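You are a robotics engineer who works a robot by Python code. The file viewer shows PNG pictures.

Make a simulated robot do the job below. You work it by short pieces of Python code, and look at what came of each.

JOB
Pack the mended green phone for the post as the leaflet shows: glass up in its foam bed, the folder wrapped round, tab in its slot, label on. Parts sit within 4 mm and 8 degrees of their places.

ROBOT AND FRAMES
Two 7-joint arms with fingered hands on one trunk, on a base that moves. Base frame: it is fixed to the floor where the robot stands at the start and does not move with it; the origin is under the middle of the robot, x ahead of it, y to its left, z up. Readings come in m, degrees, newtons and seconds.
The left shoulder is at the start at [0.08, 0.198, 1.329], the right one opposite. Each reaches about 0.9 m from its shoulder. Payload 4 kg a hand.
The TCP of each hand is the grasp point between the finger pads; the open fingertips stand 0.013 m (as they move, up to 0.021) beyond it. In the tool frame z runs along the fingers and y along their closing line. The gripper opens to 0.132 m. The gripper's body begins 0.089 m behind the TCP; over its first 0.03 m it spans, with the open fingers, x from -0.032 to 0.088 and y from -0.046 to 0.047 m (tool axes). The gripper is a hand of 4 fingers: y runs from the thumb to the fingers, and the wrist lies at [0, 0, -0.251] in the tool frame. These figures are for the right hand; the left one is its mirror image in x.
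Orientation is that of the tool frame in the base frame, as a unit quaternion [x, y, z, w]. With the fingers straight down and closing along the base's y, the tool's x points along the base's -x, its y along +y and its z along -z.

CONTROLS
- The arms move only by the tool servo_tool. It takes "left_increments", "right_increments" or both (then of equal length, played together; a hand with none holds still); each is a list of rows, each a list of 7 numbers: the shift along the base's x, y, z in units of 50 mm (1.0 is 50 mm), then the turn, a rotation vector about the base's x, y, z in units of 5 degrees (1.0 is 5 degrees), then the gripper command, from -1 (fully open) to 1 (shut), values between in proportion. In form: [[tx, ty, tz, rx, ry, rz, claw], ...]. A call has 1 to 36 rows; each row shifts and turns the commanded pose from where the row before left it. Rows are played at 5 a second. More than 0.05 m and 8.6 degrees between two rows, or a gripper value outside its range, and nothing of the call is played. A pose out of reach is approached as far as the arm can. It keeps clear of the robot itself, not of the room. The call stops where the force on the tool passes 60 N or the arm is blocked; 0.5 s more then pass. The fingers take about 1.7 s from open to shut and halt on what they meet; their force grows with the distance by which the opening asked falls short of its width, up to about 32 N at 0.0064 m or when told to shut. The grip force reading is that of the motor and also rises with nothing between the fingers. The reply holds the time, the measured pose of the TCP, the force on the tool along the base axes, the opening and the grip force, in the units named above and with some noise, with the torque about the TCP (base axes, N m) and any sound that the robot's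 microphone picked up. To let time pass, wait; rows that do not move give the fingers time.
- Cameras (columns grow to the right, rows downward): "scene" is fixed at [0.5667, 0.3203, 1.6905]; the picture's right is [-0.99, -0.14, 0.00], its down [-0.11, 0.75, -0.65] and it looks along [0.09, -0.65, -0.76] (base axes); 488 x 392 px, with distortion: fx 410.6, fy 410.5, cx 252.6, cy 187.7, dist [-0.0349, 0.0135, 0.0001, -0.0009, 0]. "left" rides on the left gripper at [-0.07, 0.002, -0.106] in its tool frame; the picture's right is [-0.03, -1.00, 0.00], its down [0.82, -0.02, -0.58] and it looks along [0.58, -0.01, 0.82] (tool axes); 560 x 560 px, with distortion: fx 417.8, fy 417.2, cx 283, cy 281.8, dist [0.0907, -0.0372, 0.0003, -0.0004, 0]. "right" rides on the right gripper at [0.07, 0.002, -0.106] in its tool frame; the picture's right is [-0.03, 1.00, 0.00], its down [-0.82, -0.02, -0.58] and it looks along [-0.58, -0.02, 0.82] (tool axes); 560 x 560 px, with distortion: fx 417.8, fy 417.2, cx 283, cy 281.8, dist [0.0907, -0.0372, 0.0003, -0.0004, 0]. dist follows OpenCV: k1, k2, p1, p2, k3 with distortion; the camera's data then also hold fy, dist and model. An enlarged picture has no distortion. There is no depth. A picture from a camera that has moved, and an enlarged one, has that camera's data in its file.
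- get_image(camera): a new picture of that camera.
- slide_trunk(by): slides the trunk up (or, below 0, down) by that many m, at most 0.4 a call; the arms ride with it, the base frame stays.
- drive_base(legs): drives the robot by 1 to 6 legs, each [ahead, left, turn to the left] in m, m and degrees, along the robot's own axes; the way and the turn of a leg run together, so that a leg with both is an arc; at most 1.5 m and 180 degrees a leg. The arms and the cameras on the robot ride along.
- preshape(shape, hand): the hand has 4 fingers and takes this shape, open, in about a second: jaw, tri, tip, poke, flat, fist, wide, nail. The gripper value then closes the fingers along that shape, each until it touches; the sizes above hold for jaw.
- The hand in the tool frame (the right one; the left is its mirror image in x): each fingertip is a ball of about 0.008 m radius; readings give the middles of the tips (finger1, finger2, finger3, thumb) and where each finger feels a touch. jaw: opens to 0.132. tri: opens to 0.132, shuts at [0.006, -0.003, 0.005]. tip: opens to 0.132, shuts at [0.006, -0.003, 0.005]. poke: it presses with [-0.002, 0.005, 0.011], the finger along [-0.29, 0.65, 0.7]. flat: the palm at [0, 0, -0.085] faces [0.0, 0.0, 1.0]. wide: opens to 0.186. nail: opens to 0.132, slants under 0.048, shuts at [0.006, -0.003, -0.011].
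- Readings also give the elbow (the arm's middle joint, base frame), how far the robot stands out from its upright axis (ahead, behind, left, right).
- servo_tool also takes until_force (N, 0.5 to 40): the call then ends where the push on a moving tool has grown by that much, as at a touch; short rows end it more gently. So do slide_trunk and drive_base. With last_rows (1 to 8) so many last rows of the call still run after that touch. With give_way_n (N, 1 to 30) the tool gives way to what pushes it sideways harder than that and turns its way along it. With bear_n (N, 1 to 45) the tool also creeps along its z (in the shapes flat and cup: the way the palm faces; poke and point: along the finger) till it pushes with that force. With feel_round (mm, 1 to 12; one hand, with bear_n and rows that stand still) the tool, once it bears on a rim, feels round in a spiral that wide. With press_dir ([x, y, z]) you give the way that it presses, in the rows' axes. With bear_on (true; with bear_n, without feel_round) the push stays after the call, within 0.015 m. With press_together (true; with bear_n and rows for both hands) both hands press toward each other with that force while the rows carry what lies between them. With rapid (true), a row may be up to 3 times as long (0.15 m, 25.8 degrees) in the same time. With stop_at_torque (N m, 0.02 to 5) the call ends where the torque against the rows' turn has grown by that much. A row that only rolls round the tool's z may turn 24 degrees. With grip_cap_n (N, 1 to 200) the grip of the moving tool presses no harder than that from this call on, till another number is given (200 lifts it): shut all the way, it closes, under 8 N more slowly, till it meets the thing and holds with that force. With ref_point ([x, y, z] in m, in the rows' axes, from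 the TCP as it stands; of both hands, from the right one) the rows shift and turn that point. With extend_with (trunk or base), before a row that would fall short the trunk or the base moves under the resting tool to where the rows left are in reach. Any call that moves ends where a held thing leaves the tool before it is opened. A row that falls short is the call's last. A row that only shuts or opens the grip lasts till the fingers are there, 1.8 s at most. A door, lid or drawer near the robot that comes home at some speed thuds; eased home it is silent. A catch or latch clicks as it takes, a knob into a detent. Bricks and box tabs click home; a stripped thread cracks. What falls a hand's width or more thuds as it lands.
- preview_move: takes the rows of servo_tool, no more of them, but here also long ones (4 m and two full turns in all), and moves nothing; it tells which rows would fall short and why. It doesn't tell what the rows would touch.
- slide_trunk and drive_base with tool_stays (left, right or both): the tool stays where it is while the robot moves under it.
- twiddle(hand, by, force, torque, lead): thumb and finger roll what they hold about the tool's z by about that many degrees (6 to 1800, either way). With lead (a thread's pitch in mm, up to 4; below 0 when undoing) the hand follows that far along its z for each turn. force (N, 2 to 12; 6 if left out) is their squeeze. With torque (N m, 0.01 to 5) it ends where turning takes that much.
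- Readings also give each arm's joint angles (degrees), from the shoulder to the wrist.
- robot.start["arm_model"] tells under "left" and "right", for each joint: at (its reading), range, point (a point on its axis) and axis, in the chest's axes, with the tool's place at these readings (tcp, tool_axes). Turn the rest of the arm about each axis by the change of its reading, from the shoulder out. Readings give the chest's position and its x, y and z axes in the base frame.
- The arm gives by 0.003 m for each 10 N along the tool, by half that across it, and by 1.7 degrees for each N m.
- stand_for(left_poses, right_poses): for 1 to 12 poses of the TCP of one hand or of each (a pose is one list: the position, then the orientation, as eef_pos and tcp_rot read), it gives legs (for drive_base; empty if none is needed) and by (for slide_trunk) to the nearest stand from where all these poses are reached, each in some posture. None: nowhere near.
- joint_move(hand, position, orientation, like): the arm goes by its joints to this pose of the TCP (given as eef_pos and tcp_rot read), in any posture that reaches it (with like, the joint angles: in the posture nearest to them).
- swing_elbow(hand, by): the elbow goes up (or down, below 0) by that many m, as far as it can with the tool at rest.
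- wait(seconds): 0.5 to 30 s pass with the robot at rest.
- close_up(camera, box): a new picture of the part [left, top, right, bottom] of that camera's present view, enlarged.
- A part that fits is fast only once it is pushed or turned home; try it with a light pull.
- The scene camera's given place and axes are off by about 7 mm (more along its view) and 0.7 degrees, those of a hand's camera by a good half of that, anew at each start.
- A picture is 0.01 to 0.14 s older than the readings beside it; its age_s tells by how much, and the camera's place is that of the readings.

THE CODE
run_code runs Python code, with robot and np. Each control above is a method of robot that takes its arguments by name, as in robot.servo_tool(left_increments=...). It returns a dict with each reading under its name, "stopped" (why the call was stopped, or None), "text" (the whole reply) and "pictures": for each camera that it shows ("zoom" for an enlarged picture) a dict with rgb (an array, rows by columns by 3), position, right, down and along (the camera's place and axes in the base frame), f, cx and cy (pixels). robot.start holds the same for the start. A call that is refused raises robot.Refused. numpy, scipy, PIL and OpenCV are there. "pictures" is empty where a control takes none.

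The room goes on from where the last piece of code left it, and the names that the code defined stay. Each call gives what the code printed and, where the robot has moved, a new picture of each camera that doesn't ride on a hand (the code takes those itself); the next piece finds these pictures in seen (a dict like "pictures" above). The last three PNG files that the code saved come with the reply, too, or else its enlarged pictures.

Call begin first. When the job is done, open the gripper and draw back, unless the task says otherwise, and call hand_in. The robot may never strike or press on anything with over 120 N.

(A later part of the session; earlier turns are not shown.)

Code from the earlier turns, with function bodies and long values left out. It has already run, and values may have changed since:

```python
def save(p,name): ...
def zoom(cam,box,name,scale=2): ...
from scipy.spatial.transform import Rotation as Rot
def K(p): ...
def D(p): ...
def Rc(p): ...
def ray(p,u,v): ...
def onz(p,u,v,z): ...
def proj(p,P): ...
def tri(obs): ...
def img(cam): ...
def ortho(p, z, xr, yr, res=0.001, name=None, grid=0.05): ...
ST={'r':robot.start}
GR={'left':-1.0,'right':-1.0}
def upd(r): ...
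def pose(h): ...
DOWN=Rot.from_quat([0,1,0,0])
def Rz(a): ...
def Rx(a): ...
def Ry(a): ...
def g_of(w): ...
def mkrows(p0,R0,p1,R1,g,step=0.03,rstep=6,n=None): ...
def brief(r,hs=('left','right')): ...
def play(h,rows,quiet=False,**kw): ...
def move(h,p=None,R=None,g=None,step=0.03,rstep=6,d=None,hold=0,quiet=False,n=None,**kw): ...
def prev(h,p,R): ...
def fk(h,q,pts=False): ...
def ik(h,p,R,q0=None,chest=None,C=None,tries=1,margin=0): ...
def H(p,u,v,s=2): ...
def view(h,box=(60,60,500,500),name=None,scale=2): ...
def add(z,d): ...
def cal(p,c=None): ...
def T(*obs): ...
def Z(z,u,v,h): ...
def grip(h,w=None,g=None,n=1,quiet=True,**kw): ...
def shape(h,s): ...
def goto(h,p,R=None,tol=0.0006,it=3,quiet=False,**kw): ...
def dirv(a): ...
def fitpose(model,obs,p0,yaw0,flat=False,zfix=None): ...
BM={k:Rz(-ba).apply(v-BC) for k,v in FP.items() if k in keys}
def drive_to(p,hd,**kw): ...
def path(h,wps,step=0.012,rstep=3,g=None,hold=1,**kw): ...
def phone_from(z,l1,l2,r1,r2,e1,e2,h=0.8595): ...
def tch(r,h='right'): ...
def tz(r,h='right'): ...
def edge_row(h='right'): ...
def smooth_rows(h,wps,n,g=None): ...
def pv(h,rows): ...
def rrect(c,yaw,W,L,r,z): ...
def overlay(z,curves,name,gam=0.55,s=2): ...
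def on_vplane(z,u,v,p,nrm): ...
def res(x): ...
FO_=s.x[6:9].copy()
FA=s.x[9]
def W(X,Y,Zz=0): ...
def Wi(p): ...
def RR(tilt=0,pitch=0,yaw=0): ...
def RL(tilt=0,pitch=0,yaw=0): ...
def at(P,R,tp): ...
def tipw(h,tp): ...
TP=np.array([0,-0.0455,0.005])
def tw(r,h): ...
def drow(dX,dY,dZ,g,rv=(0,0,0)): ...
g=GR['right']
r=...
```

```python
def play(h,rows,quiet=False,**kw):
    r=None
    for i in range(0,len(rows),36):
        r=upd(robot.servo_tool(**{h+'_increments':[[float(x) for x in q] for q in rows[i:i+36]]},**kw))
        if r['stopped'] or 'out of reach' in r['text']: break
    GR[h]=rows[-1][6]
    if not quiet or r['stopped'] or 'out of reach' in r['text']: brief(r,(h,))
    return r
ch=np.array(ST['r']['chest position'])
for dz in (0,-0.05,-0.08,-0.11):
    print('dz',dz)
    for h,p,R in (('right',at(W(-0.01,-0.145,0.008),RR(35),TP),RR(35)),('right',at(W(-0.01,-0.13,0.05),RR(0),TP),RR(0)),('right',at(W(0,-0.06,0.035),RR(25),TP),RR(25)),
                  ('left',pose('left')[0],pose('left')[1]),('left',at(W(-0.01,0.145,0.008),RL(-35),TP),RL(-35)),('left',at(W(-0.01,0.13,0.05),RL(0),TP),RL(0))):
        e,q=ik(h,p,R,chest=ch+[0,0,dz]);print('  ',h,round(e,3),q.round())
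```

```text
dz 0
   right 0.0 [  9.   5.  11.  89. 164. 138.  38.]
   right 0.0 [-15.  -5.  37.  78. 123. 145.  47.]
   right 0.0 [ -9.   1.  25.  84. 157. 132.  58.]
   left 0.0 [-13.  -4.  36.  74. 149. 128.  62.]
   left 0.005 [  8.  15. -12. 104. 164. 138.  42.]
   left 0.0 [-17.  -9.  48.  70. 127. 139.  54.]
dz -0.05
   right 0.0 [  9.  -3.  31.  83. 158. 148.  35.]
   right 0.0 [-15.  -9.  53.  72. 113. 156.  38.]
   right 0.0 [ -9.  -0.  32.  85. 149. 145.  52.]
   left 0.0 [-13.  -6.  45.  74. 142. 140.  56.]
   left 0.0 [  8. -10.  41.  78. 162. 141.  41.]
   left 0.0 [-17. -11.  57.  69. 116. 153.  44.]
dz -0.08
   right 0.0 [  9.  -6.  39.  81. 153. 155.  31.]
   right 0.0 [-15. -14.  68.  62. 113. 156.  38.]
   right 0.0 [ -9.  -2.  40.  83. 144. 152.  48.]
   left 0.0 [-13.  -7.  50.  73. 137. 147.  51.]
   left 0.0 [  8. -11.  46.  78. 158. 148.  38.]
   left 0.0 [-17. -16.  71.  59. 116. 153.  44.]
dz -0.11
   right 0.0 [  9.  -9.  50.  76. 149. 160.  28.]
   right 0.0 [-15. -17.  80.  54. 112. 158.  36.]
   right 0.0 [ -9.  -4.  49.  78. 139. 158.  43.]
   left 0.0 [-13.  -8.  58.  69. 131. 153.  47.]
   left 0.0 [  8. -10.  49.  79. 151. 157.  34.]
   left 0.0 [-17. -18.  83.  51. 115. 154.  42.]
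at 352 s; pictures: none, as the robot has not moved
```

```python
move('right',d=Rz(FA).apply([0,-0.006,0.012]),step=0.004,quiet=True);move('left',d=[0,0,0.012],step=0.004,quiet=True)
r=upd(robot.slide_trunk(by=-0.07,tool_stays='both'));brief(r);print(r['right_joint angles'],r['left_joint angles'],r['chest position'])
def hold(h,P,R,f=8,zfree=0.008):
    goto(h,P+[0,0,zfree],R,quiet=True,it=1)
    move(h,P+[0,0,-0.012],R,step=0.002,until_force=2,quiet=True)
    return play(h,[[0]*6+[GR[h]]]*8,bear_n=f,bear_on=True,press_dir=[0,0,-1],quiet=True)
r=hold('left',W(0,0.042,0.038),RL(-15));tw(r,'left')
R_=RR(35,-1.5)
r=goto('right',at(W(-0.01,-0.156,0.014),R_,TP),R_,step=0.005,quiet=True,it=1)
r=move('right',d=[0,0,-0.012],step=0.002,until_force=1.5,quiet=True)
r=play('right',[[0]*6+[GR['right']]]*8,bear_n=3,press_dir=[0,0,-1],quiet=True);tw(r,'right');print(r['right_joint angles'])
g=GR['right']
for d in (0.004,0.002,0.002,0.002,0.002):
    n=int(round(d/0.001))
    r=play('right',[drow(0,0.001,0,g)]*n+[[0]*6+[g]]*3,bear_n=3,press_dir=[0,0,-1],quiet=True);tw(r,'right')
zz=view('right',(60,100,320,360),name='a.png')
zz=zoom('scene',[215,185,285,245],'b.png')
```

```text
t=357.7 stop=None
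 left p=[ 0.684  -0.1086  0.8986] q=[ 0.991 -0.041 -0.006  0.13 ] F=[0.6, -0.8, -0.5] M=[-0.02, 0.01, 0.0] w=0.0113 gf=0.0
 right p=[ 0.6599 -0.2734  0.9016] q=[0.039 0.953 0.301 0.013] F=[-0.9, 0.9, 0.4] M=[0.0, 0.01, 0.01] w=0.0754 gf=0.1
  # right hand out of reach, approached as far as the arm can: row 1
[10.9, -1.1, 27.6, 87.4, 151.2, 156.6, 27.6] [-13.4, -4.8, 42.5, 78.4, 137.5, 145.5, 52.5] [0.207, -0.101, 1.3188]
t=360.6 stop=stopped in row 5 (left hand): the force on the tool changed by as much as was asked; the commanded pose now lies on the row's line, as far along as the tool got
 left p=[ 0.6842 -0.1058  0.8907] q=[ 0.991 -0.041 -0.006  0.13 ] F=[-0.3, 0.4, 0.2] M=[-0.04, -0.01, 0.01] w=0.0112 gf=0.0
  # left joints allow a turn about the tool's z of: [240.0, -120.0] | stopped in row 5 (left hand): the force on the tool changed by as much as was asked; the commanded pose now lies on the row's line, as far along as the tool got
  tips [[-17.5, 26.5, 36.9], [18.6, 26.6, 36.9], [18.8, 53.5, 28.9], [-18.5, 53.0, 28.5]]
  touch [None, None, [19.7, 50.0, 20.6], [-16.4, 51.1, 20.7]] F [0.33, 1.6, 7.31]
t=365.1 stop=stopped in row 6 (right hand): the force on the tool changed by as much as was asked; the commanded pose now lies on the row's line, as far along as the tool got
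 right p=[ 0.6612 -0.2695  0.8919] q=[0.044 0.952 0.301 0.025] F=[-0.1, 0.3, -0.4] M=[0.01, 0.02, 0.01] w=0.0751 gf=0.0
  # left_still pressing with: 8 | left_touch: [-, -, [0.0192, -0.0135, 0.0147], [-0.0181, -0.0158, 0.0136]] | right_touch: [-, -, -, [0.0229, -0.05, 0.0143]] | right joints allow a turn about the tool's z of: [140.0, -210.0] | stopped in row 6 (right hand): the force on the tool changed by as much as was asked; the commanded pose now lies on the row's line, as far along as the tool got
  tips [[-27.1, -81.2, 59.2], [8.4, -81.6, 60.1], [8.7, -155.2, 7.3], [-28.7, -155.5, 6.9]]
  touch [None, None, None, [-32.6, -153.3, -1.4]] F [-0.15, -0.46, 2.73]
[10.5, -1.0, 23.9, 89.9, 156.7, 149.6, 33.3]
  tips [[-27.1, -77.6, 60.3], [8.4, -77.9, 61.2], [8.7, -151.4, 8.2], [-28.3, -151.7, 7.8]]
  touch [None, None, None, None] F [-0.26, -0.45, 1.71]
  tips [[-25.8, -75.7, 59.8], [9.7, -76.2, 60.6], [9.5, -150.4, 7.7], [-26.1, -148.2, 8.6]]
  touch [None, None, None, [-32.0, -147.9, -1.2]] F [-0.53, -0.92, 3.53]
  tips [[-27.4, -74.0, 59.6], [8.1, -74.3, 60.6], [8.5, -150.5, 8.1], [-28.4, -148.0, 6.7]]
  touch [None, None, [6.1, -146.7, -1.4], [-32.6, -147.6, -1.4]] F [-0.65, -1.97, 3.74]
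  tips [[-25.5, -80.1, 54.7], [11.3, -79.5, 55.5], [10.6, -148.8, 7.6], [-25.4, -146.7, 8.5]]
  touch [None, None, [7.5, -145.9, -1.4], [-31.1, -145.5, -0.6]] F [-1.17, -5.19, 2.99]
  tips [[-27.7, -71.4, 58.5], [9.1, -72.3, 60.1], [9.1, -148.1, 7.2], [-28.0, -145.5, 7.4]]
  touch [None, None, [6.2, -144.3, -1.3], [-31.1, -143.5, -1.1]] F [-0.05, -5.36, 4.99]
at 376 s; pictures: scene, a.png, b.png
```

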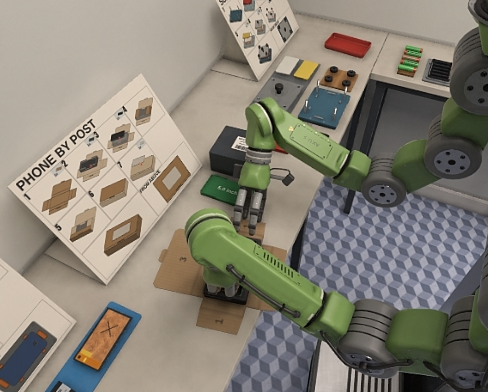

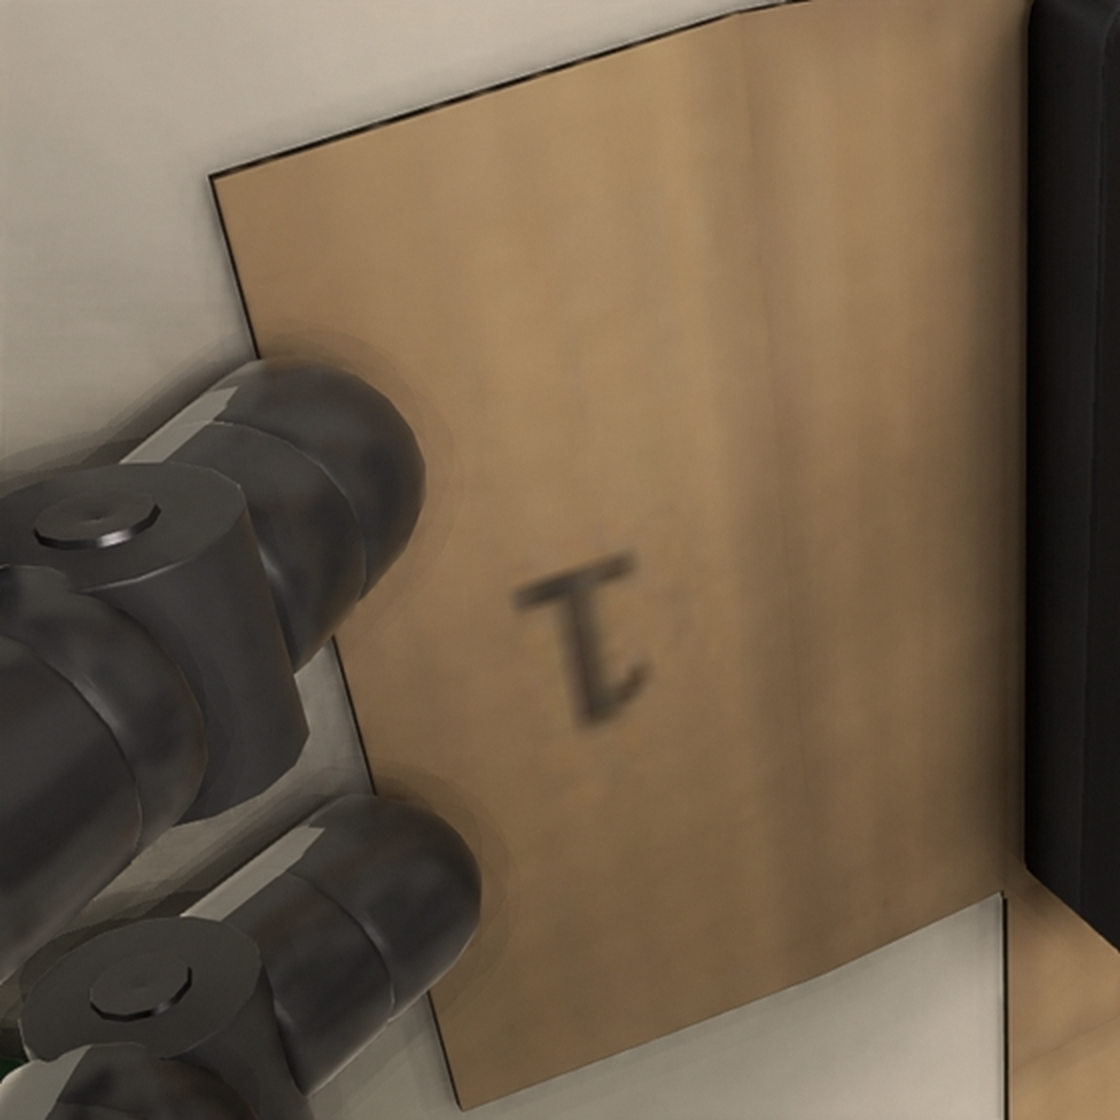

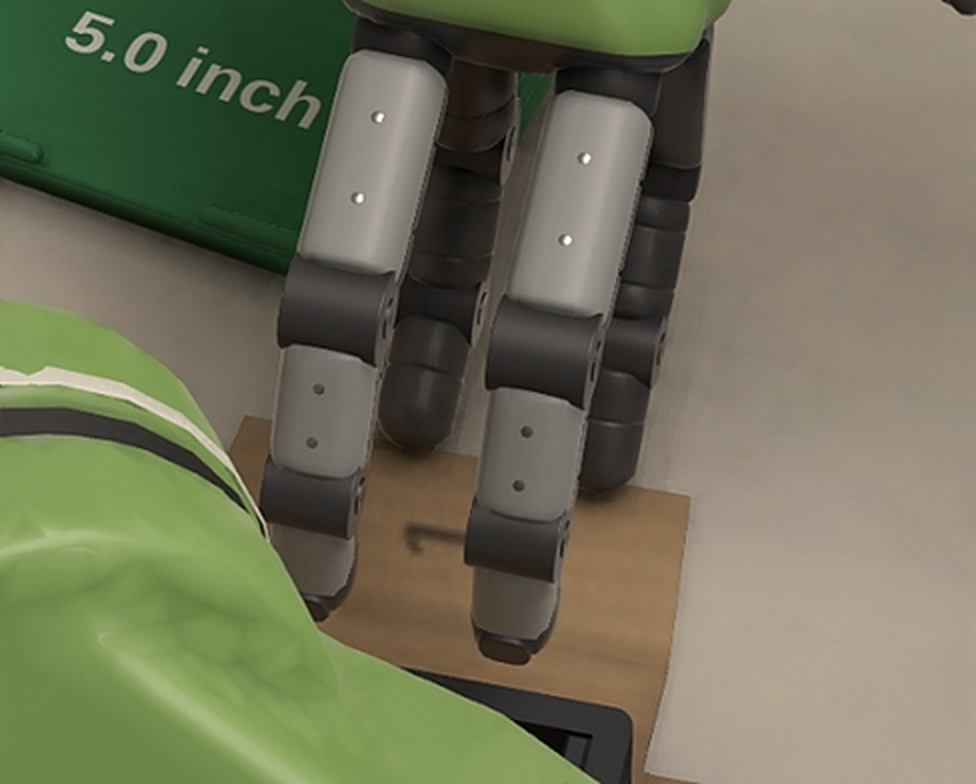

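```python
def arc_rows(h,c,axis,ang,n,rot=1.0,dr=0,tp=None,g=None):
    # turn tool point tp about the line (c,axis) by ang; the tool itself turns rot*ang; dr changes the radius
    p0,R0=pose(h);axis=np.array(axis,float)
    if g is None: g=GR[h]
    if tp is None: tp=np.zeros(3)
    q0=p0+R0.apply(tp);v=q0-c;va=axis*(v@axis);vr=v-va;rows=[];pp,Rp=p0,R0
    for i in range(1,n+1):
        f=i/n;Q=Rot.from_rotvec(axis*np.radians(ang*f));R1=Rot.from_rotvec(axis*np.radians(ang*f*rot))*R0
        p1=c+va+Q.apply(vr)*(1+dr*f/np.linalg.norm(vr))-R1.apply(tp)
        rows+=mkrows(pp,Rp,p1,R1,g,n=1);pp,Rp=p1,R1
    return rows
AX=dirv(FA);AY=dirv(FA+90)
NT=TP+RR(35).inv().apply(Rz(FA).apply([0,0.003,-0.009]))
r=play('right',arc_rows('right',W(0,-0.0815,-0.0007),AX,-10,8,tp=NT,dr=-0.0005)+[[0]*6+[GR['right']]]*3,quiet=True);tw(r,'right')
zz=view('right',(60,100,320,360),name='a.png')
zz=zoom('scene',[215,185,285,245],'b.png')
```

```text
tips [[-27.0, -67.6, 53.4], [8.9, -68.8, 54.8], [8.7, -144.5, 19.3], [-28.1, -141.8, 19.4]]
  touch [None, None, [6.2, -142.4, 10.2], [-32.0, -143.0, 9.6]] F [-0.61, -4.81, 0.63]
at 379 s; pictures: scene, a.png, b.png
```

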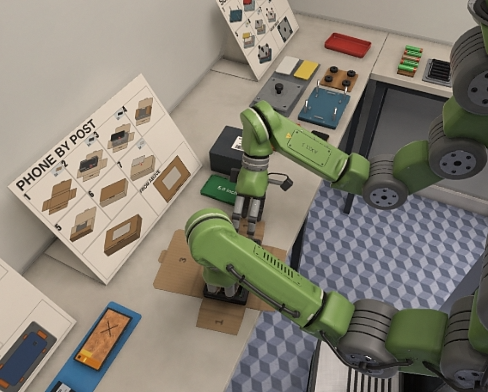

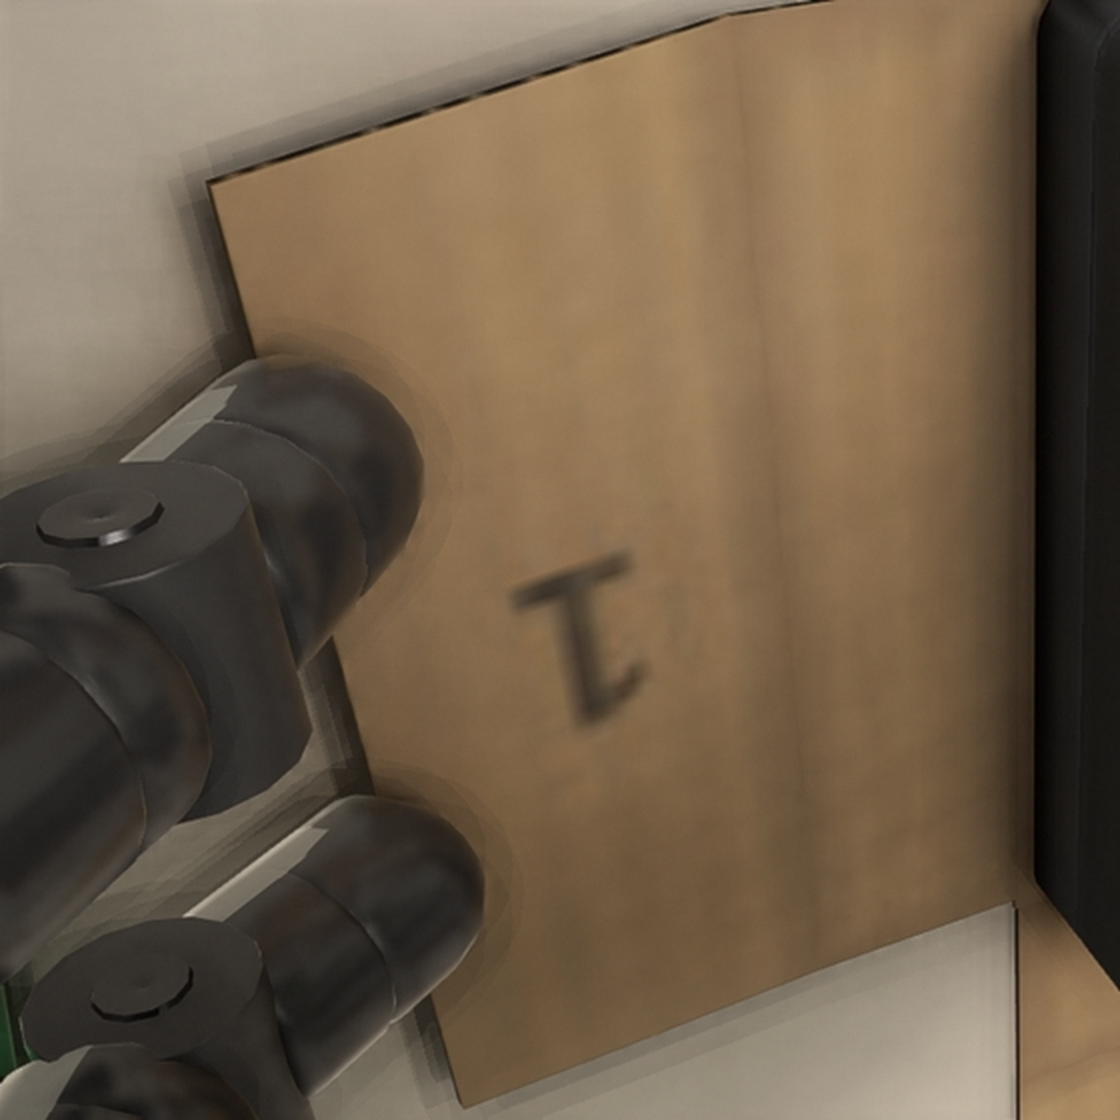

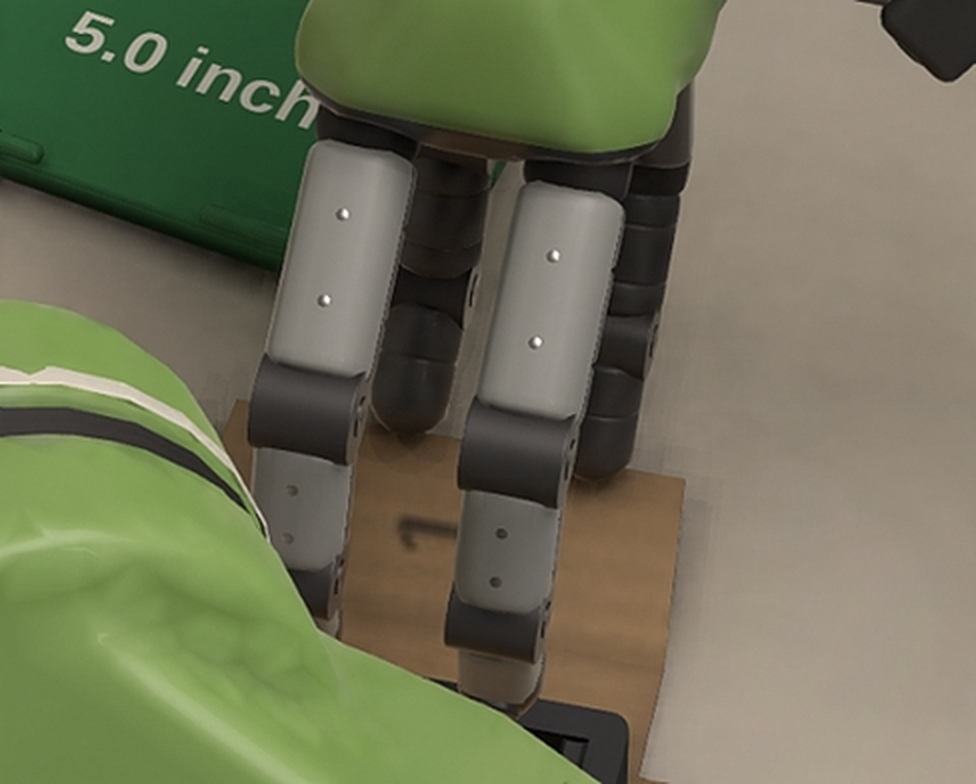

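```python
r=play('right',arc_rows('right',W(0,-0.0815,-0.0007),AX,-20,10,rot=0.7,tp=NT,dr=0.0)+[[0]*6+[GR['right']]]*3,quiet=True);tw(r,'right')
r=play('right',arc_rows('right',W(0,-0.0815,-0.0007),AX,-20,10,rot=0.4,tp=NT,dr=0.0)+[[0]*6+[GR['right']]]*3,quiet=True);tw(r,'right')
zz=view('right',(0,0,560,560),name='a.png')
zz=zoom('scene',[205,185,295,265],'b.png')
```

```text
t=379.6 stop=stopped in row 3 (right hand): the held thing left the tool; the commanded pose is now the measured one
 right p=[ 0.663  -0.2469  0.8944] q=[0.044 0.977 0.207 0.019] F=[-0.5, 0.3, 0.3] M=[0.0, -0.01, -0.01] w=0.0738 gf=0.0
  # left_still pressing with: 8 | left_touch: [-, -, [0.021, -0.0129, 0.0139], [-0.0212, -0.0158, 0.0133]] | right joints allow a turn about the tool's z of: [140.0, -220.0] | stopped in row 3 (right hand): the held thing left the tool; the commanded pose is now the measured one
  tips [[-27.5, -55.4, 55.6], [8.6, -56.7, 56.7], [8.4, -139.0, 20.1], [-27.8, -138.9, 19.8]]
  touch [None, None, None, None] F [-0.5, 0.3, 0.3]
  tips [[-26.9, -42.4, 60.9], [9.1, -43.7, 62.1], [8.8, -130.2, 37.4], [-27.4, -130.1, 37.1]]
  touch [None, None, None, None] F [0.27, 0.02, -0.24]
at 383 s; pictures: scene, a.png, b.png
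```

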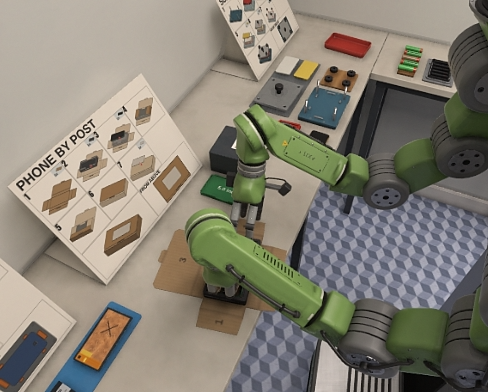

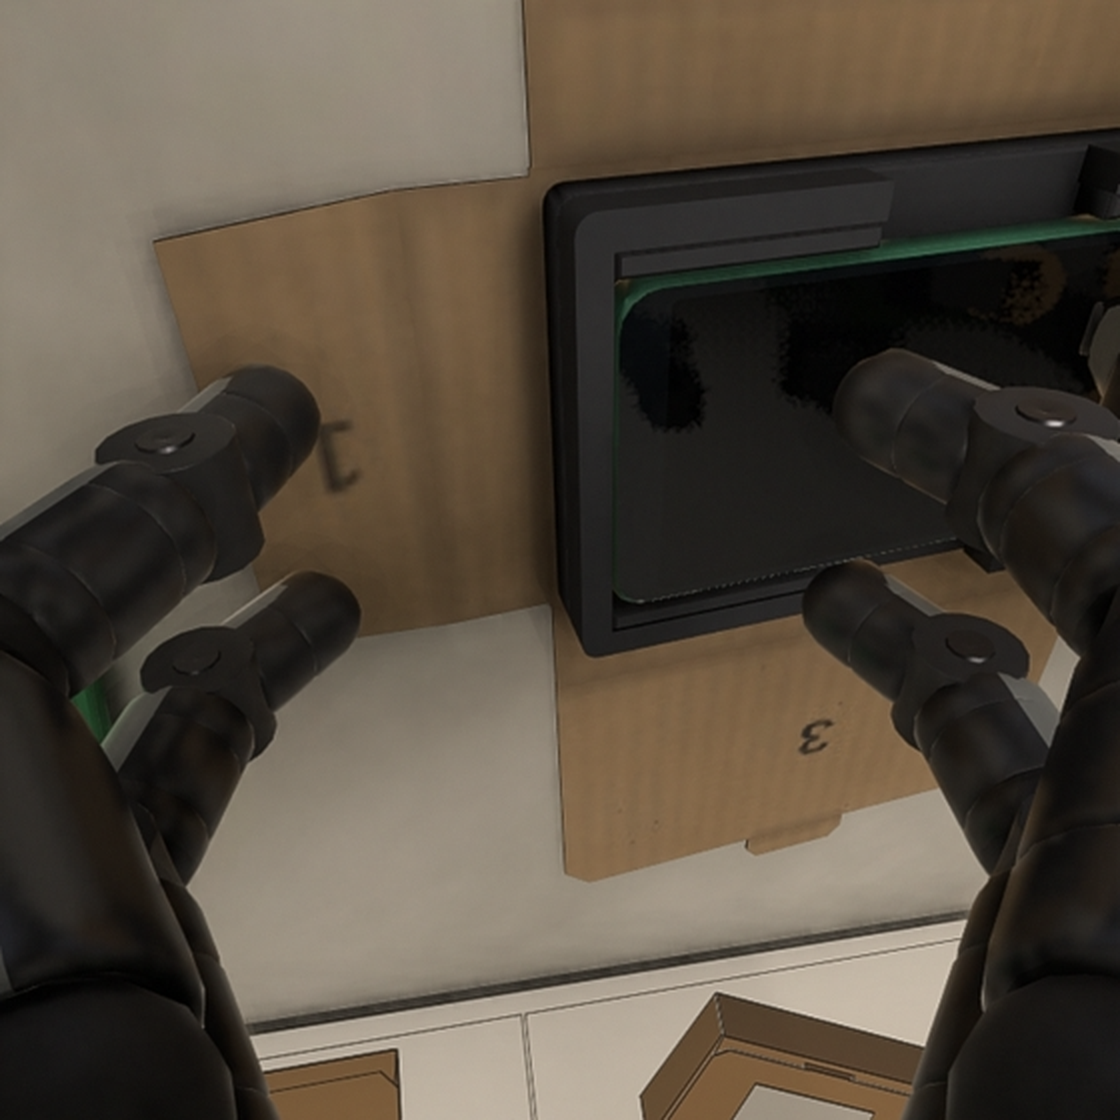

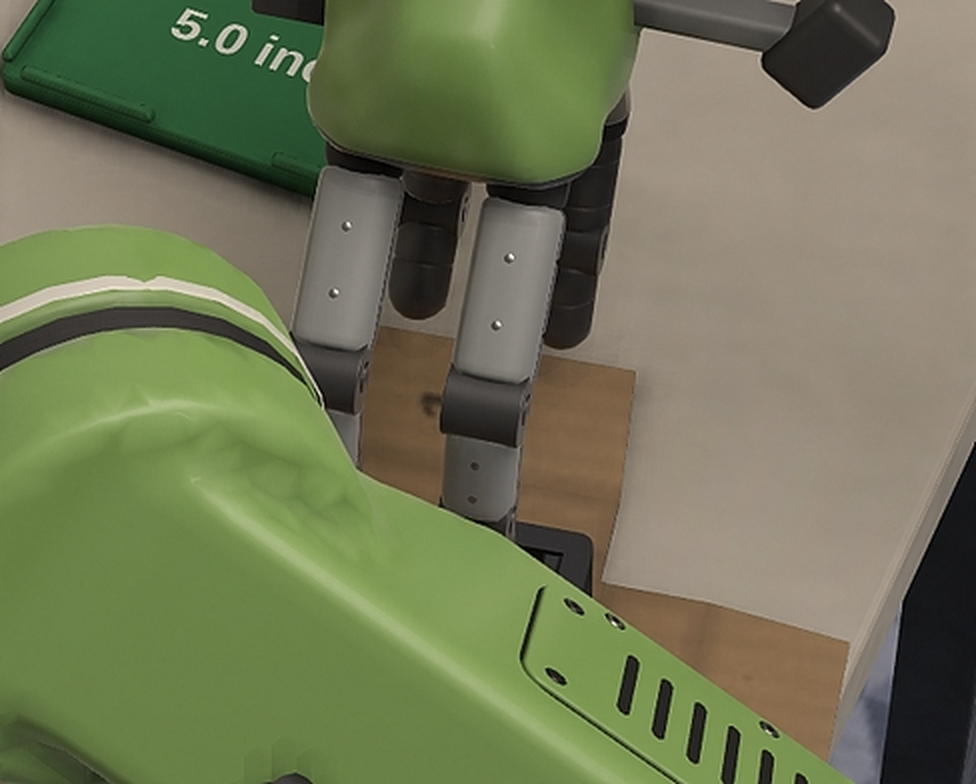

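```python
move('right',W(-0.02,-0.17,0.13),RR(10),quiet=True)
move('left',d=[0,0,0.05],step=0.01,quiet=True)
grip('right',0.13,n=2);grip('left',0.075,n=2)
Rl=Rz(FA)*Rx(-35)*Rz(90)*DOWN
Pl=W(-0.02,0.03,0.085)
r=move('left',Pl,Rl)
Rr=Rz(FA)*Rx(20)*Rz(90)*DOWN
pl,Rl_=pose('left');tip=pl+Rl_.apply([0.018,-0.045,0.008]);
print(Rl_.apply([1,0,0]))
al=Rr.apply([-0.58,-0.02,0.82]);cam=tip-0.21*al
Pr=cam-Rr.apply([0.07,0.002,-0.106]);print(Wi(Pr))
r=move('right',Pr,Rr)
p=img('right');p['hand']='right';save(p,'a.png')
uv=proj(cal(p),tip)[0];print(uv)
zz=view('right',(uv[0]-45,uv[1]-45,uv[0]+45,uv[1]+45));overlay(zz,[],'b.png',0.6)
```

```text
t=392.4 stop=None
 left p=[ 0.6635 -0.1181  0.935 ] q=[-0.646  0.701 -0.204 -0.222] F=[0.0, -0.3, 0.0] M=[-0.01, -0.02, -0.04] w=0.0752 gf=0.1
  # left joints allow a turn about the tool's z of: [130.0, -200.0]
[-0.0664 -0.8154  0.575 ]
[ 0.0233 -0.0613  0.1318]
t=396.1 stop=None
 right p=[ 0.6979 -0.2102  0.9836] q=[-0.666  0.726  0.118  0.127] F=[-0.5, 0.3, -0.3] M=[0.02, 0.0, 0.02] w=0.1302 gf=0.1
  # right joints allow a turn about the tool's z of: [230.0, -130.0]
[284.3715 280.0348]
at 397 s; pictures: scene, a.png, b.png
```

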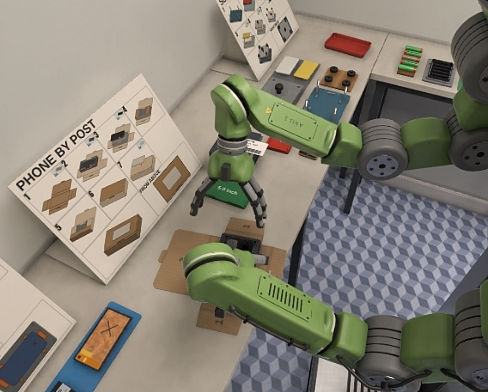

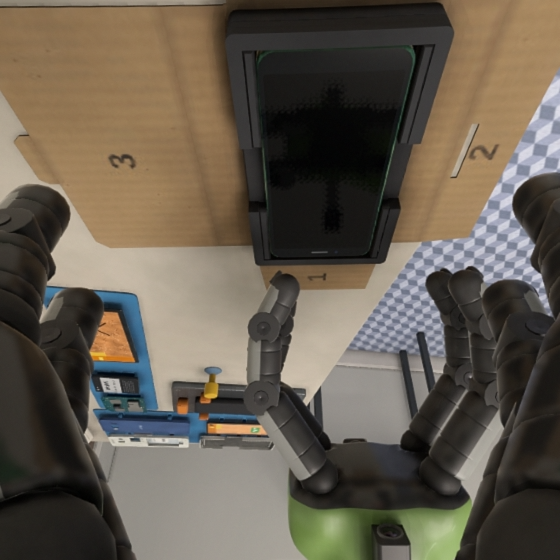

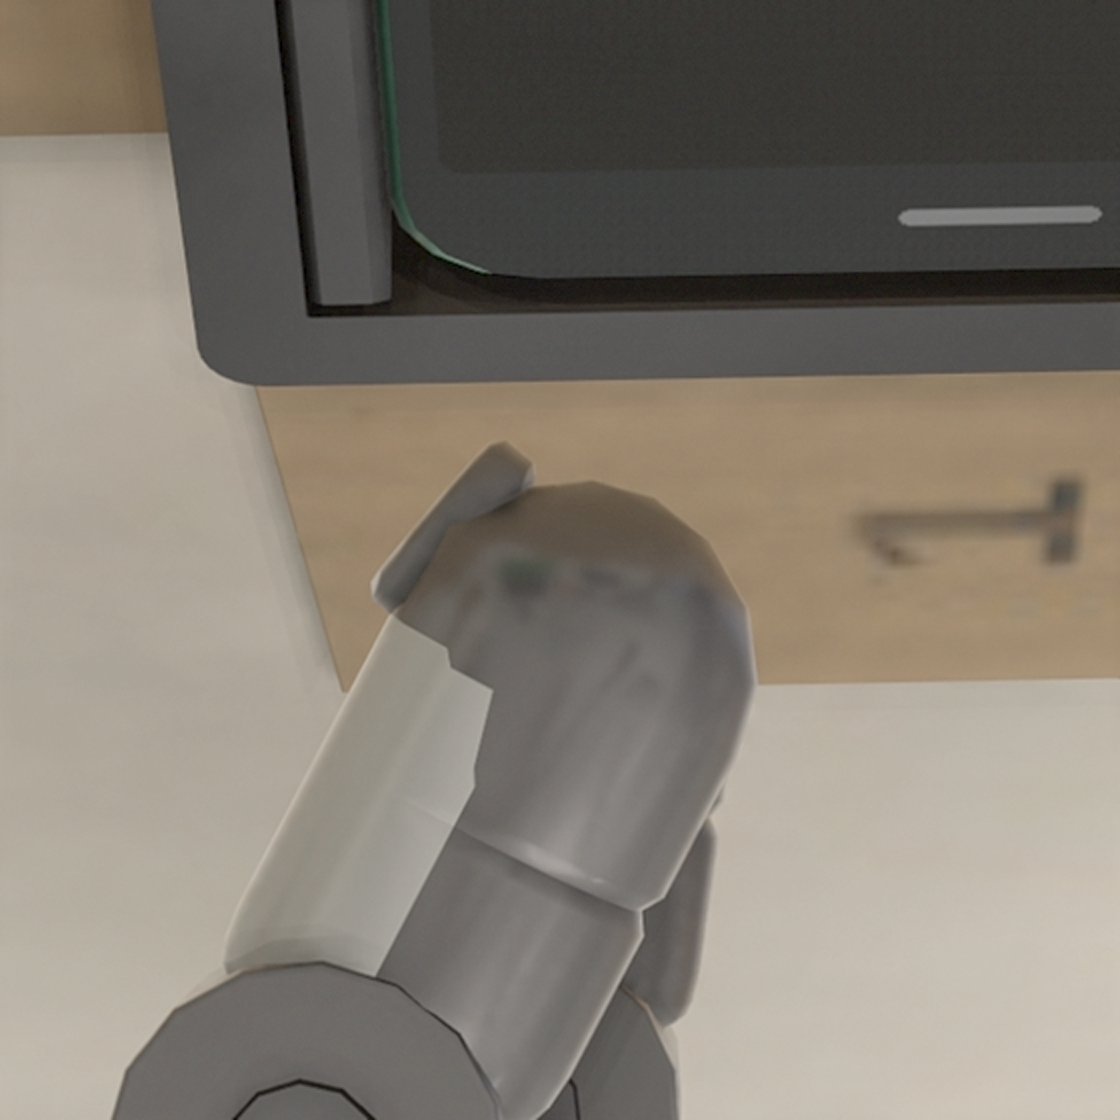

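```python
move('left',W(-0.02,0.10,0.11),RL(-15),quiet=True)
r=goto('right',W(-0.06,-0.10,0.11),RR(0),quiet=True)
zR=view('right',(40,40,520,520),name='a.png')
ch=np.array(ST['r']['chest position']);print(ch)
for dz in (0,-0.04,-0.08):
    print('dz',dz)
    for h,p,R in (('right',at(W(-0.01,-0.145,0.008),RR(44),TP),RR(44)),('right',at(W(-0.01,-0.14,0.025),RR(52),TP),RR(52)),('right',at(W(0,-0.12,0.055),RR(45),TP),RR(45)),('right',at(W(0,-0.06,0.035),RR(25),TP),RR(25)),
                  ('left',at(W(-0.01,0.145,0.008),RL(-44),TP),RL(-44)),('left',at(W(-0.01,0.14,0.025),RL(-52),TP),RL(-52))):
        e,q=ik(h,p,R,chest=ch+[0,0,dz]);print('  ',h,round(e,3),q.round())
```

```text
[ 0.2064 -0.1004  1.3417]
dz 0
   right 0.026 [ 13.  18. -12. 101. 164. 150.  30.]
   right 0.07 [ 16.  21. -12.  98. 164. 158.  24.]
   right 0.004 [ 11.  21. -12. 106. 164. 155.  35.]
   right 0.0 [ -9.  -9.  48.  71. 157. 132.  58.]
   left 0.048 [ 12.  17. -12. 103. 164. 149.  34.]
   left 0.098 [ 15.  20. -12. 100. 164. 158.  27.]
dz -0.04
   right 0.0 [ 14.  -2.  31.  81. 164. 152.  31.]
   right 0.007 [ 17.  20. -12. 105. 164. 163.  25.]
   right 0.0 [ 11.  -3.  40.  79. 164. 155.  35.]
   right 0.0 [ -9.  -8.  51.  73. 151. 142.  54.]
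   left 0.0 [ 13.   3.  17.  93. 164. 153.  34.]
   left 0.034 [ 16.  20. -12. 107. 164. 163.  28.]
dz -0.08
   right 0.0 [ 14. -10.  52.  70. 162. 155.  29.]
   right 0.0 [ 17.  -3.  39.  78. 164. 164.  25.]
   right 0.0 [ 11.  -7.  52.  73. 159. 163.  31.]
   right 0.0 [ -9.  -6.  53.  75. 142. 155.  46.]
   left 0.0 [ 13.  -7.  42.  80. 161. 157.  33.]
   left 0.014 [ 16.  -1.  30.  87. 164. 164.  29.]
at 406 s; pictures: scene, a.png
```

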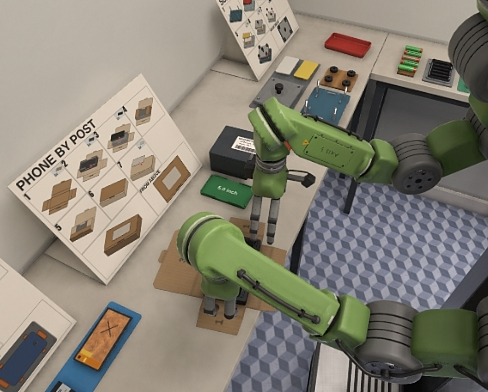

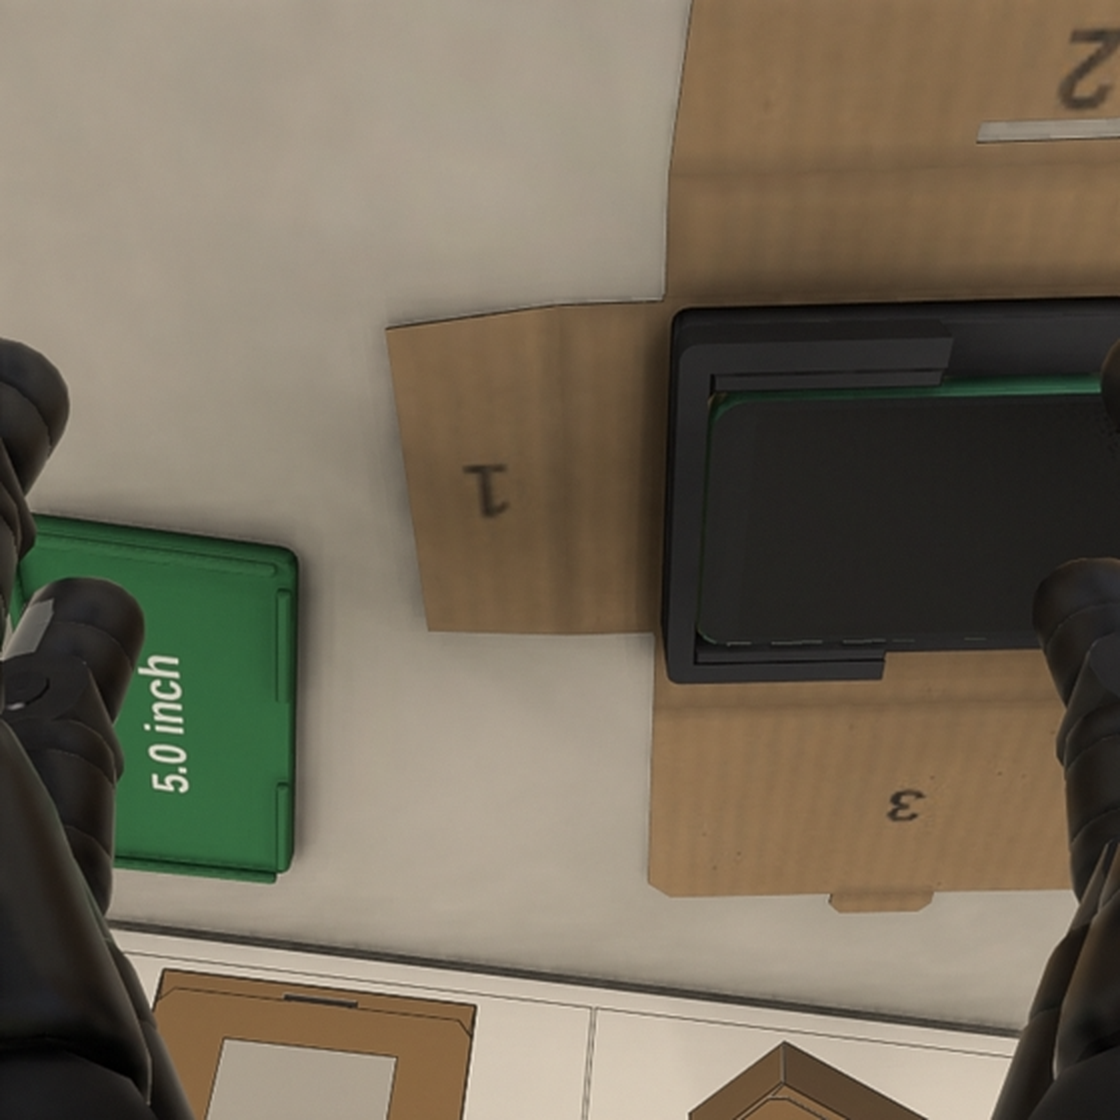

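```python
def setfolder(z,o):
    global FO_,FA,AX,AY
    pb,Rb=fitpose(BM,[(z,k,*uv) for k,uv in o.items()],FO_,FA,flat=True,zfix=0.8515)
    FO_=pb.copy();FA=Rb.as_euler('zyx',degrees=True)[0];AX=dirv(FA);AY=dirv(FA+90)
setfolder(zR,{'base_fr':(665,300),'base_br':(654,633),'lid_r1':(648,882),'lid_r2':(667,896),'slot_r_in':(977,143),'tab_r0':(829,894),'tab_l0':(933,891)})
def on_X(z,u,v,X): return Wi(on_vplane(z,u,v,W(X,0,0),AX))
print(on_X(zR,386,329,-0.0442),on_X(zR,427,631,0.0442))
print('foam',Wi(Z(zR,711,375,0.8733)),Wi(Z(zR,695,663,0.8733)))
ch=np.array(ST['r']['chest position'])
for sh in (0.08,0.13):
  for dz in (0,-0.04):
    print('shift',sh,'dz',dz)
    for h,p,R in (('right',at(W(-0.01,-0.145,0.008),RR(44),TP),RR(44)),('right',at(W(-0.01,-0.14,0.025),RR(52),TP),RR(52)),('right',at(W(0,-0.12,0.055),RR(45),TP),RR(45)),('right',at(W(0,-0.06,0.035),RR(25),TP),RR(25)),
                  ('left',W(0,0.042,0.038),RL(-15))):
        e,q=ik(h,p,R,chest=ch+[0,0,dz]-sh*AY-0.02*AX);print('  ',h,round(e,3),q.round())
```

```text
pose [ 0.6806 -0.145   0.8515] [-5.1538  0.     -0.    ] rms px 0.50
[-0.0442 -0.1465  0.0025] [ 0.0442 -0.1466  0.0026]
foam [-0.0398 -0.0748  0.0218] [ 0.0414 -0.0742  0.0218]
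shift 0.08 dz 0
   right 0.158 [ -1.  23. -12.  99. 164. 142.  48.]
   right 0.235 [  1.  25. -12.  97. 164. 150.  41.]
   right 0.129 [ -4.  25. -12. 103. 164. 146.  52.]
   right 0.0 [-20.   1.  44.  64. 162. 122.  73.]
   left 0.0 [ -1.  -3.  39.  74. 141. 141.  43.]
shift 0.08 dz -0.04
   right 0.092 [ -0.  23. -12. 105. 164. 147.  47.]
   right 0.17 [  2.  25. -12. 103. 164. 155.  42.]
   right 0.069 [ -3.  26. -12. 108. 164. 151.  52.]
   right 0.0 [-20.   1.  46.  67. 157. 131.  70.]
   left 0.0 [ -1.  -3.  44.  75. 132. 153.  35.]
shift 0.13 dz 0
   right 0.209 [-10.  24. -12. 100. 164. 136.  58.]
   right 0.3 [ -8.  26. -12.  99. 164. 143.  53.]
   right 0.177 [-12.  27. -12. 103. 164. 140.  62.]
   right 0.0 [-26.   5.  41.  60. 164. 117.  80.]
   left 0.0 [  5.  -3.  40.  73. 139. 144.  34.]
shift 0.13 dz -0.04
   right 0.145 [ -8.  24. -12. 105. 164. 142.  57.]
   right 0.237 [ -6.  26. -12. 104. 164. 149.  52.]
   right 0.117 [-10.  28. -12. 107. 164. 145.  61.]
   right 0.0 [-26.   6.  44.  63. 159. 125.  78.]
   left 0.0 [  5.  -4.  47.  73. 130. 156.  26.]
at 406 s; pictures: none, as the robot has not moved
```

```python
for sh,bk in ((0,0),(-0.08,0),(-0.15,0),(0,0.08),(0,-0.06)):
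  for dz in (-0.04,):
    print('shift',sh,bk,'dz',dz)
    for h,p,R in (('right',at(W(-0.01,-0.145,0.008),RR(44),TP),RR(44)),('right',at(W(-0.01,-0.14,0.025),RR(52),TP),RR(52)),('right',at(W(0,-0.12,0.055),RR(45),TP),RR(45)),('right',at(W(0,-0.06,0.035),RR(25),TP),RR(25)),
                  ('left',W(0,0.042,0.038),RL(-15))):
        e,q=ik(h,p,R,chest=ch+[0,0,dz]-sh*AY-bk*AX);print('  ',h,round(e,3),q.round())
```

```text
shift 0 0 dz -0.04
   right 0.0 [ 13.  -0.  26.  86. 164. 153.  32.]
   right 0.018 [ 16.  20. -12. 105. 164. 163.  26.]
   right 0.0 [ 10.  -2.  36.  83. 164. 155.  36.]
   right 0.0 [-10.  -8.  51.  73. 152. 141.  55.]
   left 0.0 [-13.  -3.  41.  80. 135. 149.  49.]
shift -0.08 0 dz -0.04
   right 0.0 [ 24.  -6.  49.  61. 155. 159.  13.]
   right 0.0 [ 27.  -5.  52.  54. 158. 164.   8.]
   right 0.0 [ 21.  -8.  57.  59. 154. 164.  15.]
   right 0.0 [  1. -12.  56.  71. 146. 149.  38.]
   left 0.0 [-23.   3.  37.  77. 139. 142.  64.]
shift -0.15 0 dz -0.04
   right 0.0 [ 32.  -1.  56.  44. 148. 164.  -3.]
   right 0.0 [ 34.   0.  64.  28. 153. 164.  -6.]
   right 0.0 [ 29.  -5.  71.  35. 150. 164.   2.]
   right 0.0 [ 11. -10.  55.  69. 138. 160.  20.]
   left 0.0 [-31.  10.  33.  70. 144. 134.  76.]
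shift 0 0.08 dz -0.04
   right 0.056 [ 10.  33. -12.  88. 164. 149.  35.]
   right 0.121 [ 12.  36. -12.  84. 164. 156.  29.]
   right 0.035 [  8.  36. -12.  92. 164. 153.  38.]
   right 0.0 [ -8.  10.  43.  57. 157. 133.  57.]
   left 0.0 [-11.  13.  36.  62. 143. 137.  54.]
shift 0 -0.06 dz -0.04
   right 0.0 [ 16. -23.  50.  81. 164. 151.  29.]
   right 0.0 [ 19. -15.  37.  88. 164. 163.  22.]
   right 0.0 [ 12. -22.  54.  83. 163. 156.  33.]
   right 0.0 [-12. -18.  49.  89. 147. 147.  54.]
   left 0.0 [-15. -15.  44.  92. 130. 155.  47.]
at 406 s; pictures: none, as the robot has not moved
```

```python
move('right',W(-0.02,-0.13,0.09),RR(25),quiet=True)
r=upd(robot.slide_trunk(by=float(1.275-ST['r']['chest position'][2]),tool_stays='both'))
grip('left',0.012,n=3);grip('right',0.075,n=3)
r=hold('left',W(0,0.045,0.038),RL(-15));tw(r,'left')
R_=RR(39,-1.0)
r=move('right',at(W(-0.01,-0.157,0.04),R_,TP),R_,quiet=True)
r=goto('right',at(W(-0.01,-0.157,0.014),R_,TP),R_,step=0.008,quiet=True,it=1)
r=move('right',d=[0,0,-0.012],step=0.002,until_force=1.5,quiet=True)
g=GR['right']
r=play('right',[[0]*6+[g]]*5+[drow(0,0.001,0,g)]*7+[[0]*6+[g]]*3,bear_n=2.5,press_dir=[0,0,-1],quiet=True);tw(r,'right');print(r['right_joint angles'],r['chest position'])
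for i in range(5):
    r=play('right',[drow(0,0.001,0,g)]*2+[[0]*6+[g]]*3,bear_n=2.5,press_dir=[0,0,-1],quiet=True);tw(r,'right')
    if np.array(r['right_mean force'])@AY<-3: break
zz=view('right',(60,100,320,360),name='a.png')
```

```text
t=417.0 stop=stopped in row 6 (left hand): the force on the tool changed by as much as was asked; the commanded pose now lies on the row's line, as far along as the tool got
 left p=[ 0.6841 -0.1011  0.8889] q=[ 0.991 -0.043 -0.006  0.128] F=[-0.4, -0.4, 0.6] M=[0.03, 0.02, -0.02] w=0.0128 gf=0.1
  # left_touch: [-, -, -, [-0.0137, -0.0152, 0.0138]] | left joints allow a turn about the tool's z of: [230.0, -120.0] | stopped in row 6 (left hand): the force on the tool changed by as much as was asked; the commanded pose now lies on the row's line, as far along as the tool got
  tips [[-17.9, 29.4, 36.2], [18.0, 29.2, 36.3], [17.1, 56.9, 28.7], [-19.5, 55.6, 29.0]]
  touch [None, None, [18.2, 53.5, 19.7], [-18.6, 55.1, 20.4]] F [-0.84, 1.54, 7.92]
t=423.9 stop=stopped in row 7 (right hand): the force on the tool changed by as much as was asked; the commanded pose now lies on the row's line, as far along as the tool got
 right p=[ 0.6599 -0.2659  0.8921] q=[0.045 0.941 0.334 0.024] F=[0.8, 0.1, 1.1] M=[-0.01, 0.03, -0.01] w=0.0739 gf=0.1
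  # left_still pressing with: 8 | left_touch: [-, -, -, [-0.0186, -0.015, 0.0133]] | right_touch: [-, -, -, [0.0227, -0.0496, 0.0132]] | right joints allow a turn about the tool's z of: [130.0, -200.0] | stopped in row 7 (right hand): the force on the tool changed by as much as was asked; the commanded pose now lies on the row's line, as far along as the tool got
  tips [[-27.6, -79.2, 64.7], [7.7, -79.6, 65.2], [7.8, -151.1, 8.2], [-28.3, -149.7, 8.7]]
  touch [None, None, [4.2, -146.5, -0.7], None] F [-0.36, -2.56, 1.6]
[11.1, -2.3, 24.8, 86.4, 164.4, 143.5, 36.9] [0.2056, -0.1009, 1.3329]
  tips [[-27.2, -79.0, 62.4], [8.1, -79.3, 62.9], [7.7, -150.3, 5.2], [-27.8, -149.0, 6.2]]
  touch [None, None, [4.3, -146.6, -2.9], [-31.7, -147.7, -1.0]] F [-1.51, -5.45, 2.93]
at 429 s; pictures: scene, a.png
```

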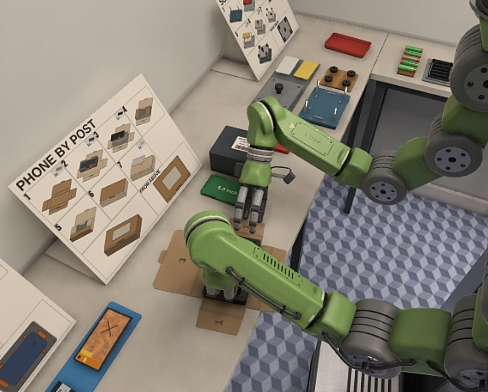

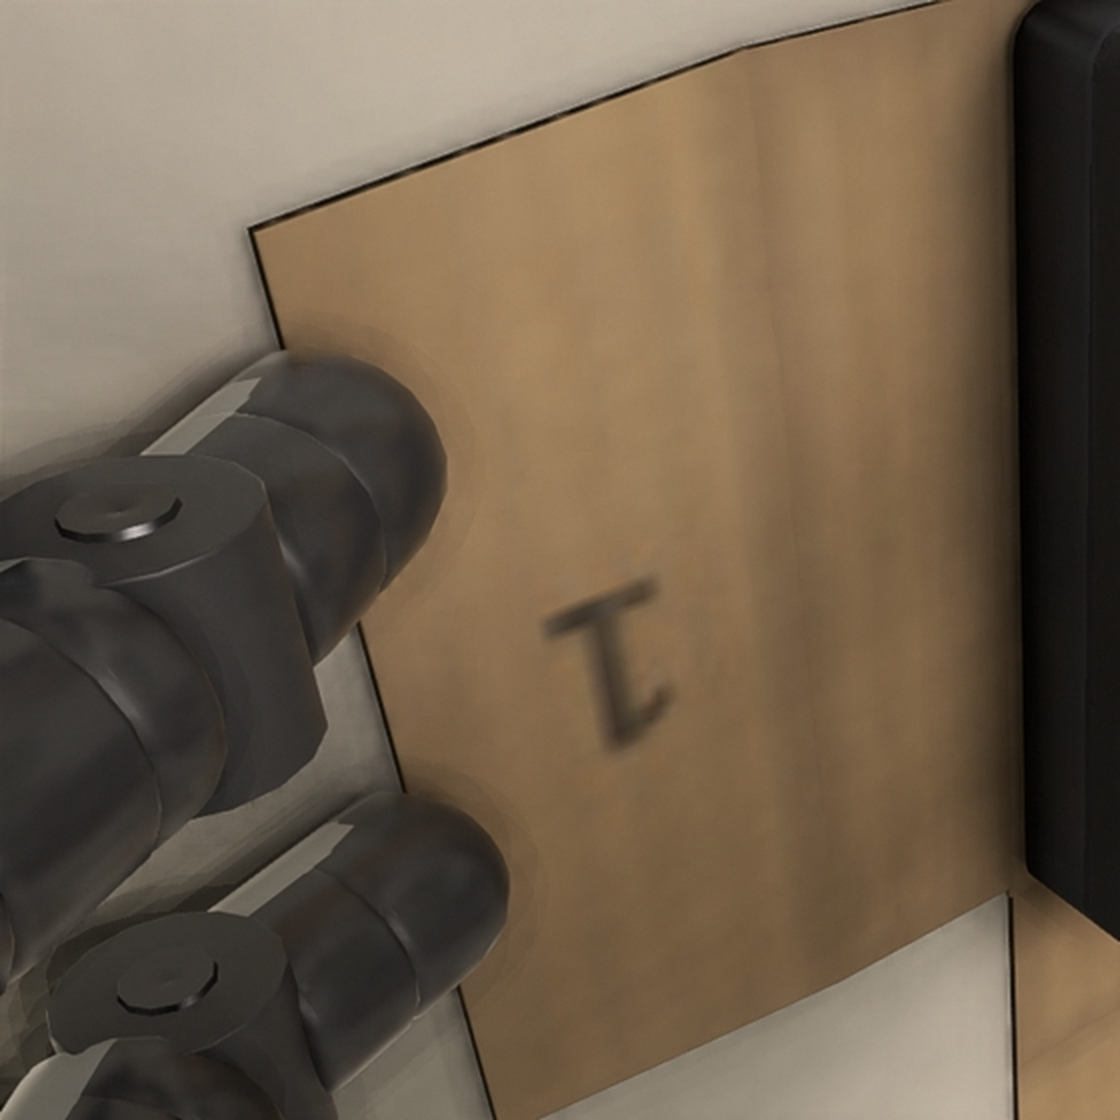

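```python
NT=TP+RR(39).inv().apply(Rz(FA).apply([0,0.003,-0.008]))
rows=arc_rows('right',W(0,-0.0826,-0.0007),AX,-50,16,rot=0.0,tp=NT,dr=-0.001)
p=pv('right',rows)
if 'every row' in p['text']:
    r=play('right',rows+[[0]*6+[GR['right']]]*2,quiet=True);tw(r,'right');print(r['right_joint angles'],r['chest position'])
    zz=view('right',(0,0,560,560),name='a.png')
    zz=zoom('scene',[205,185,295,265],'b.png')
```

```text
PREVIEW every row is in reach
right fingertips at the last pose, as now bent (base frame): [[0.649, -0.195, 0.964], [0.684, -0.199, 0.964], [0.678, -0.27, 0.907], [0.641, -0.265, 0.907]]
  tips [[-27.4, -53.6, 113.1], [7.9, -53.9, 113.5], [7.8, -123.2, 56.4], [-29.2, -123.8, 56.2]]
  touch [None, None, None, None] F [-0.03, 0.16, 0.07]
[7.6, -2.3, 29.1, 91.5, 157.1, 155.4, 36.9] [0.2058, -0.0991, 1.326]
at 434 s; pictures: scene, a.png, b.png
```

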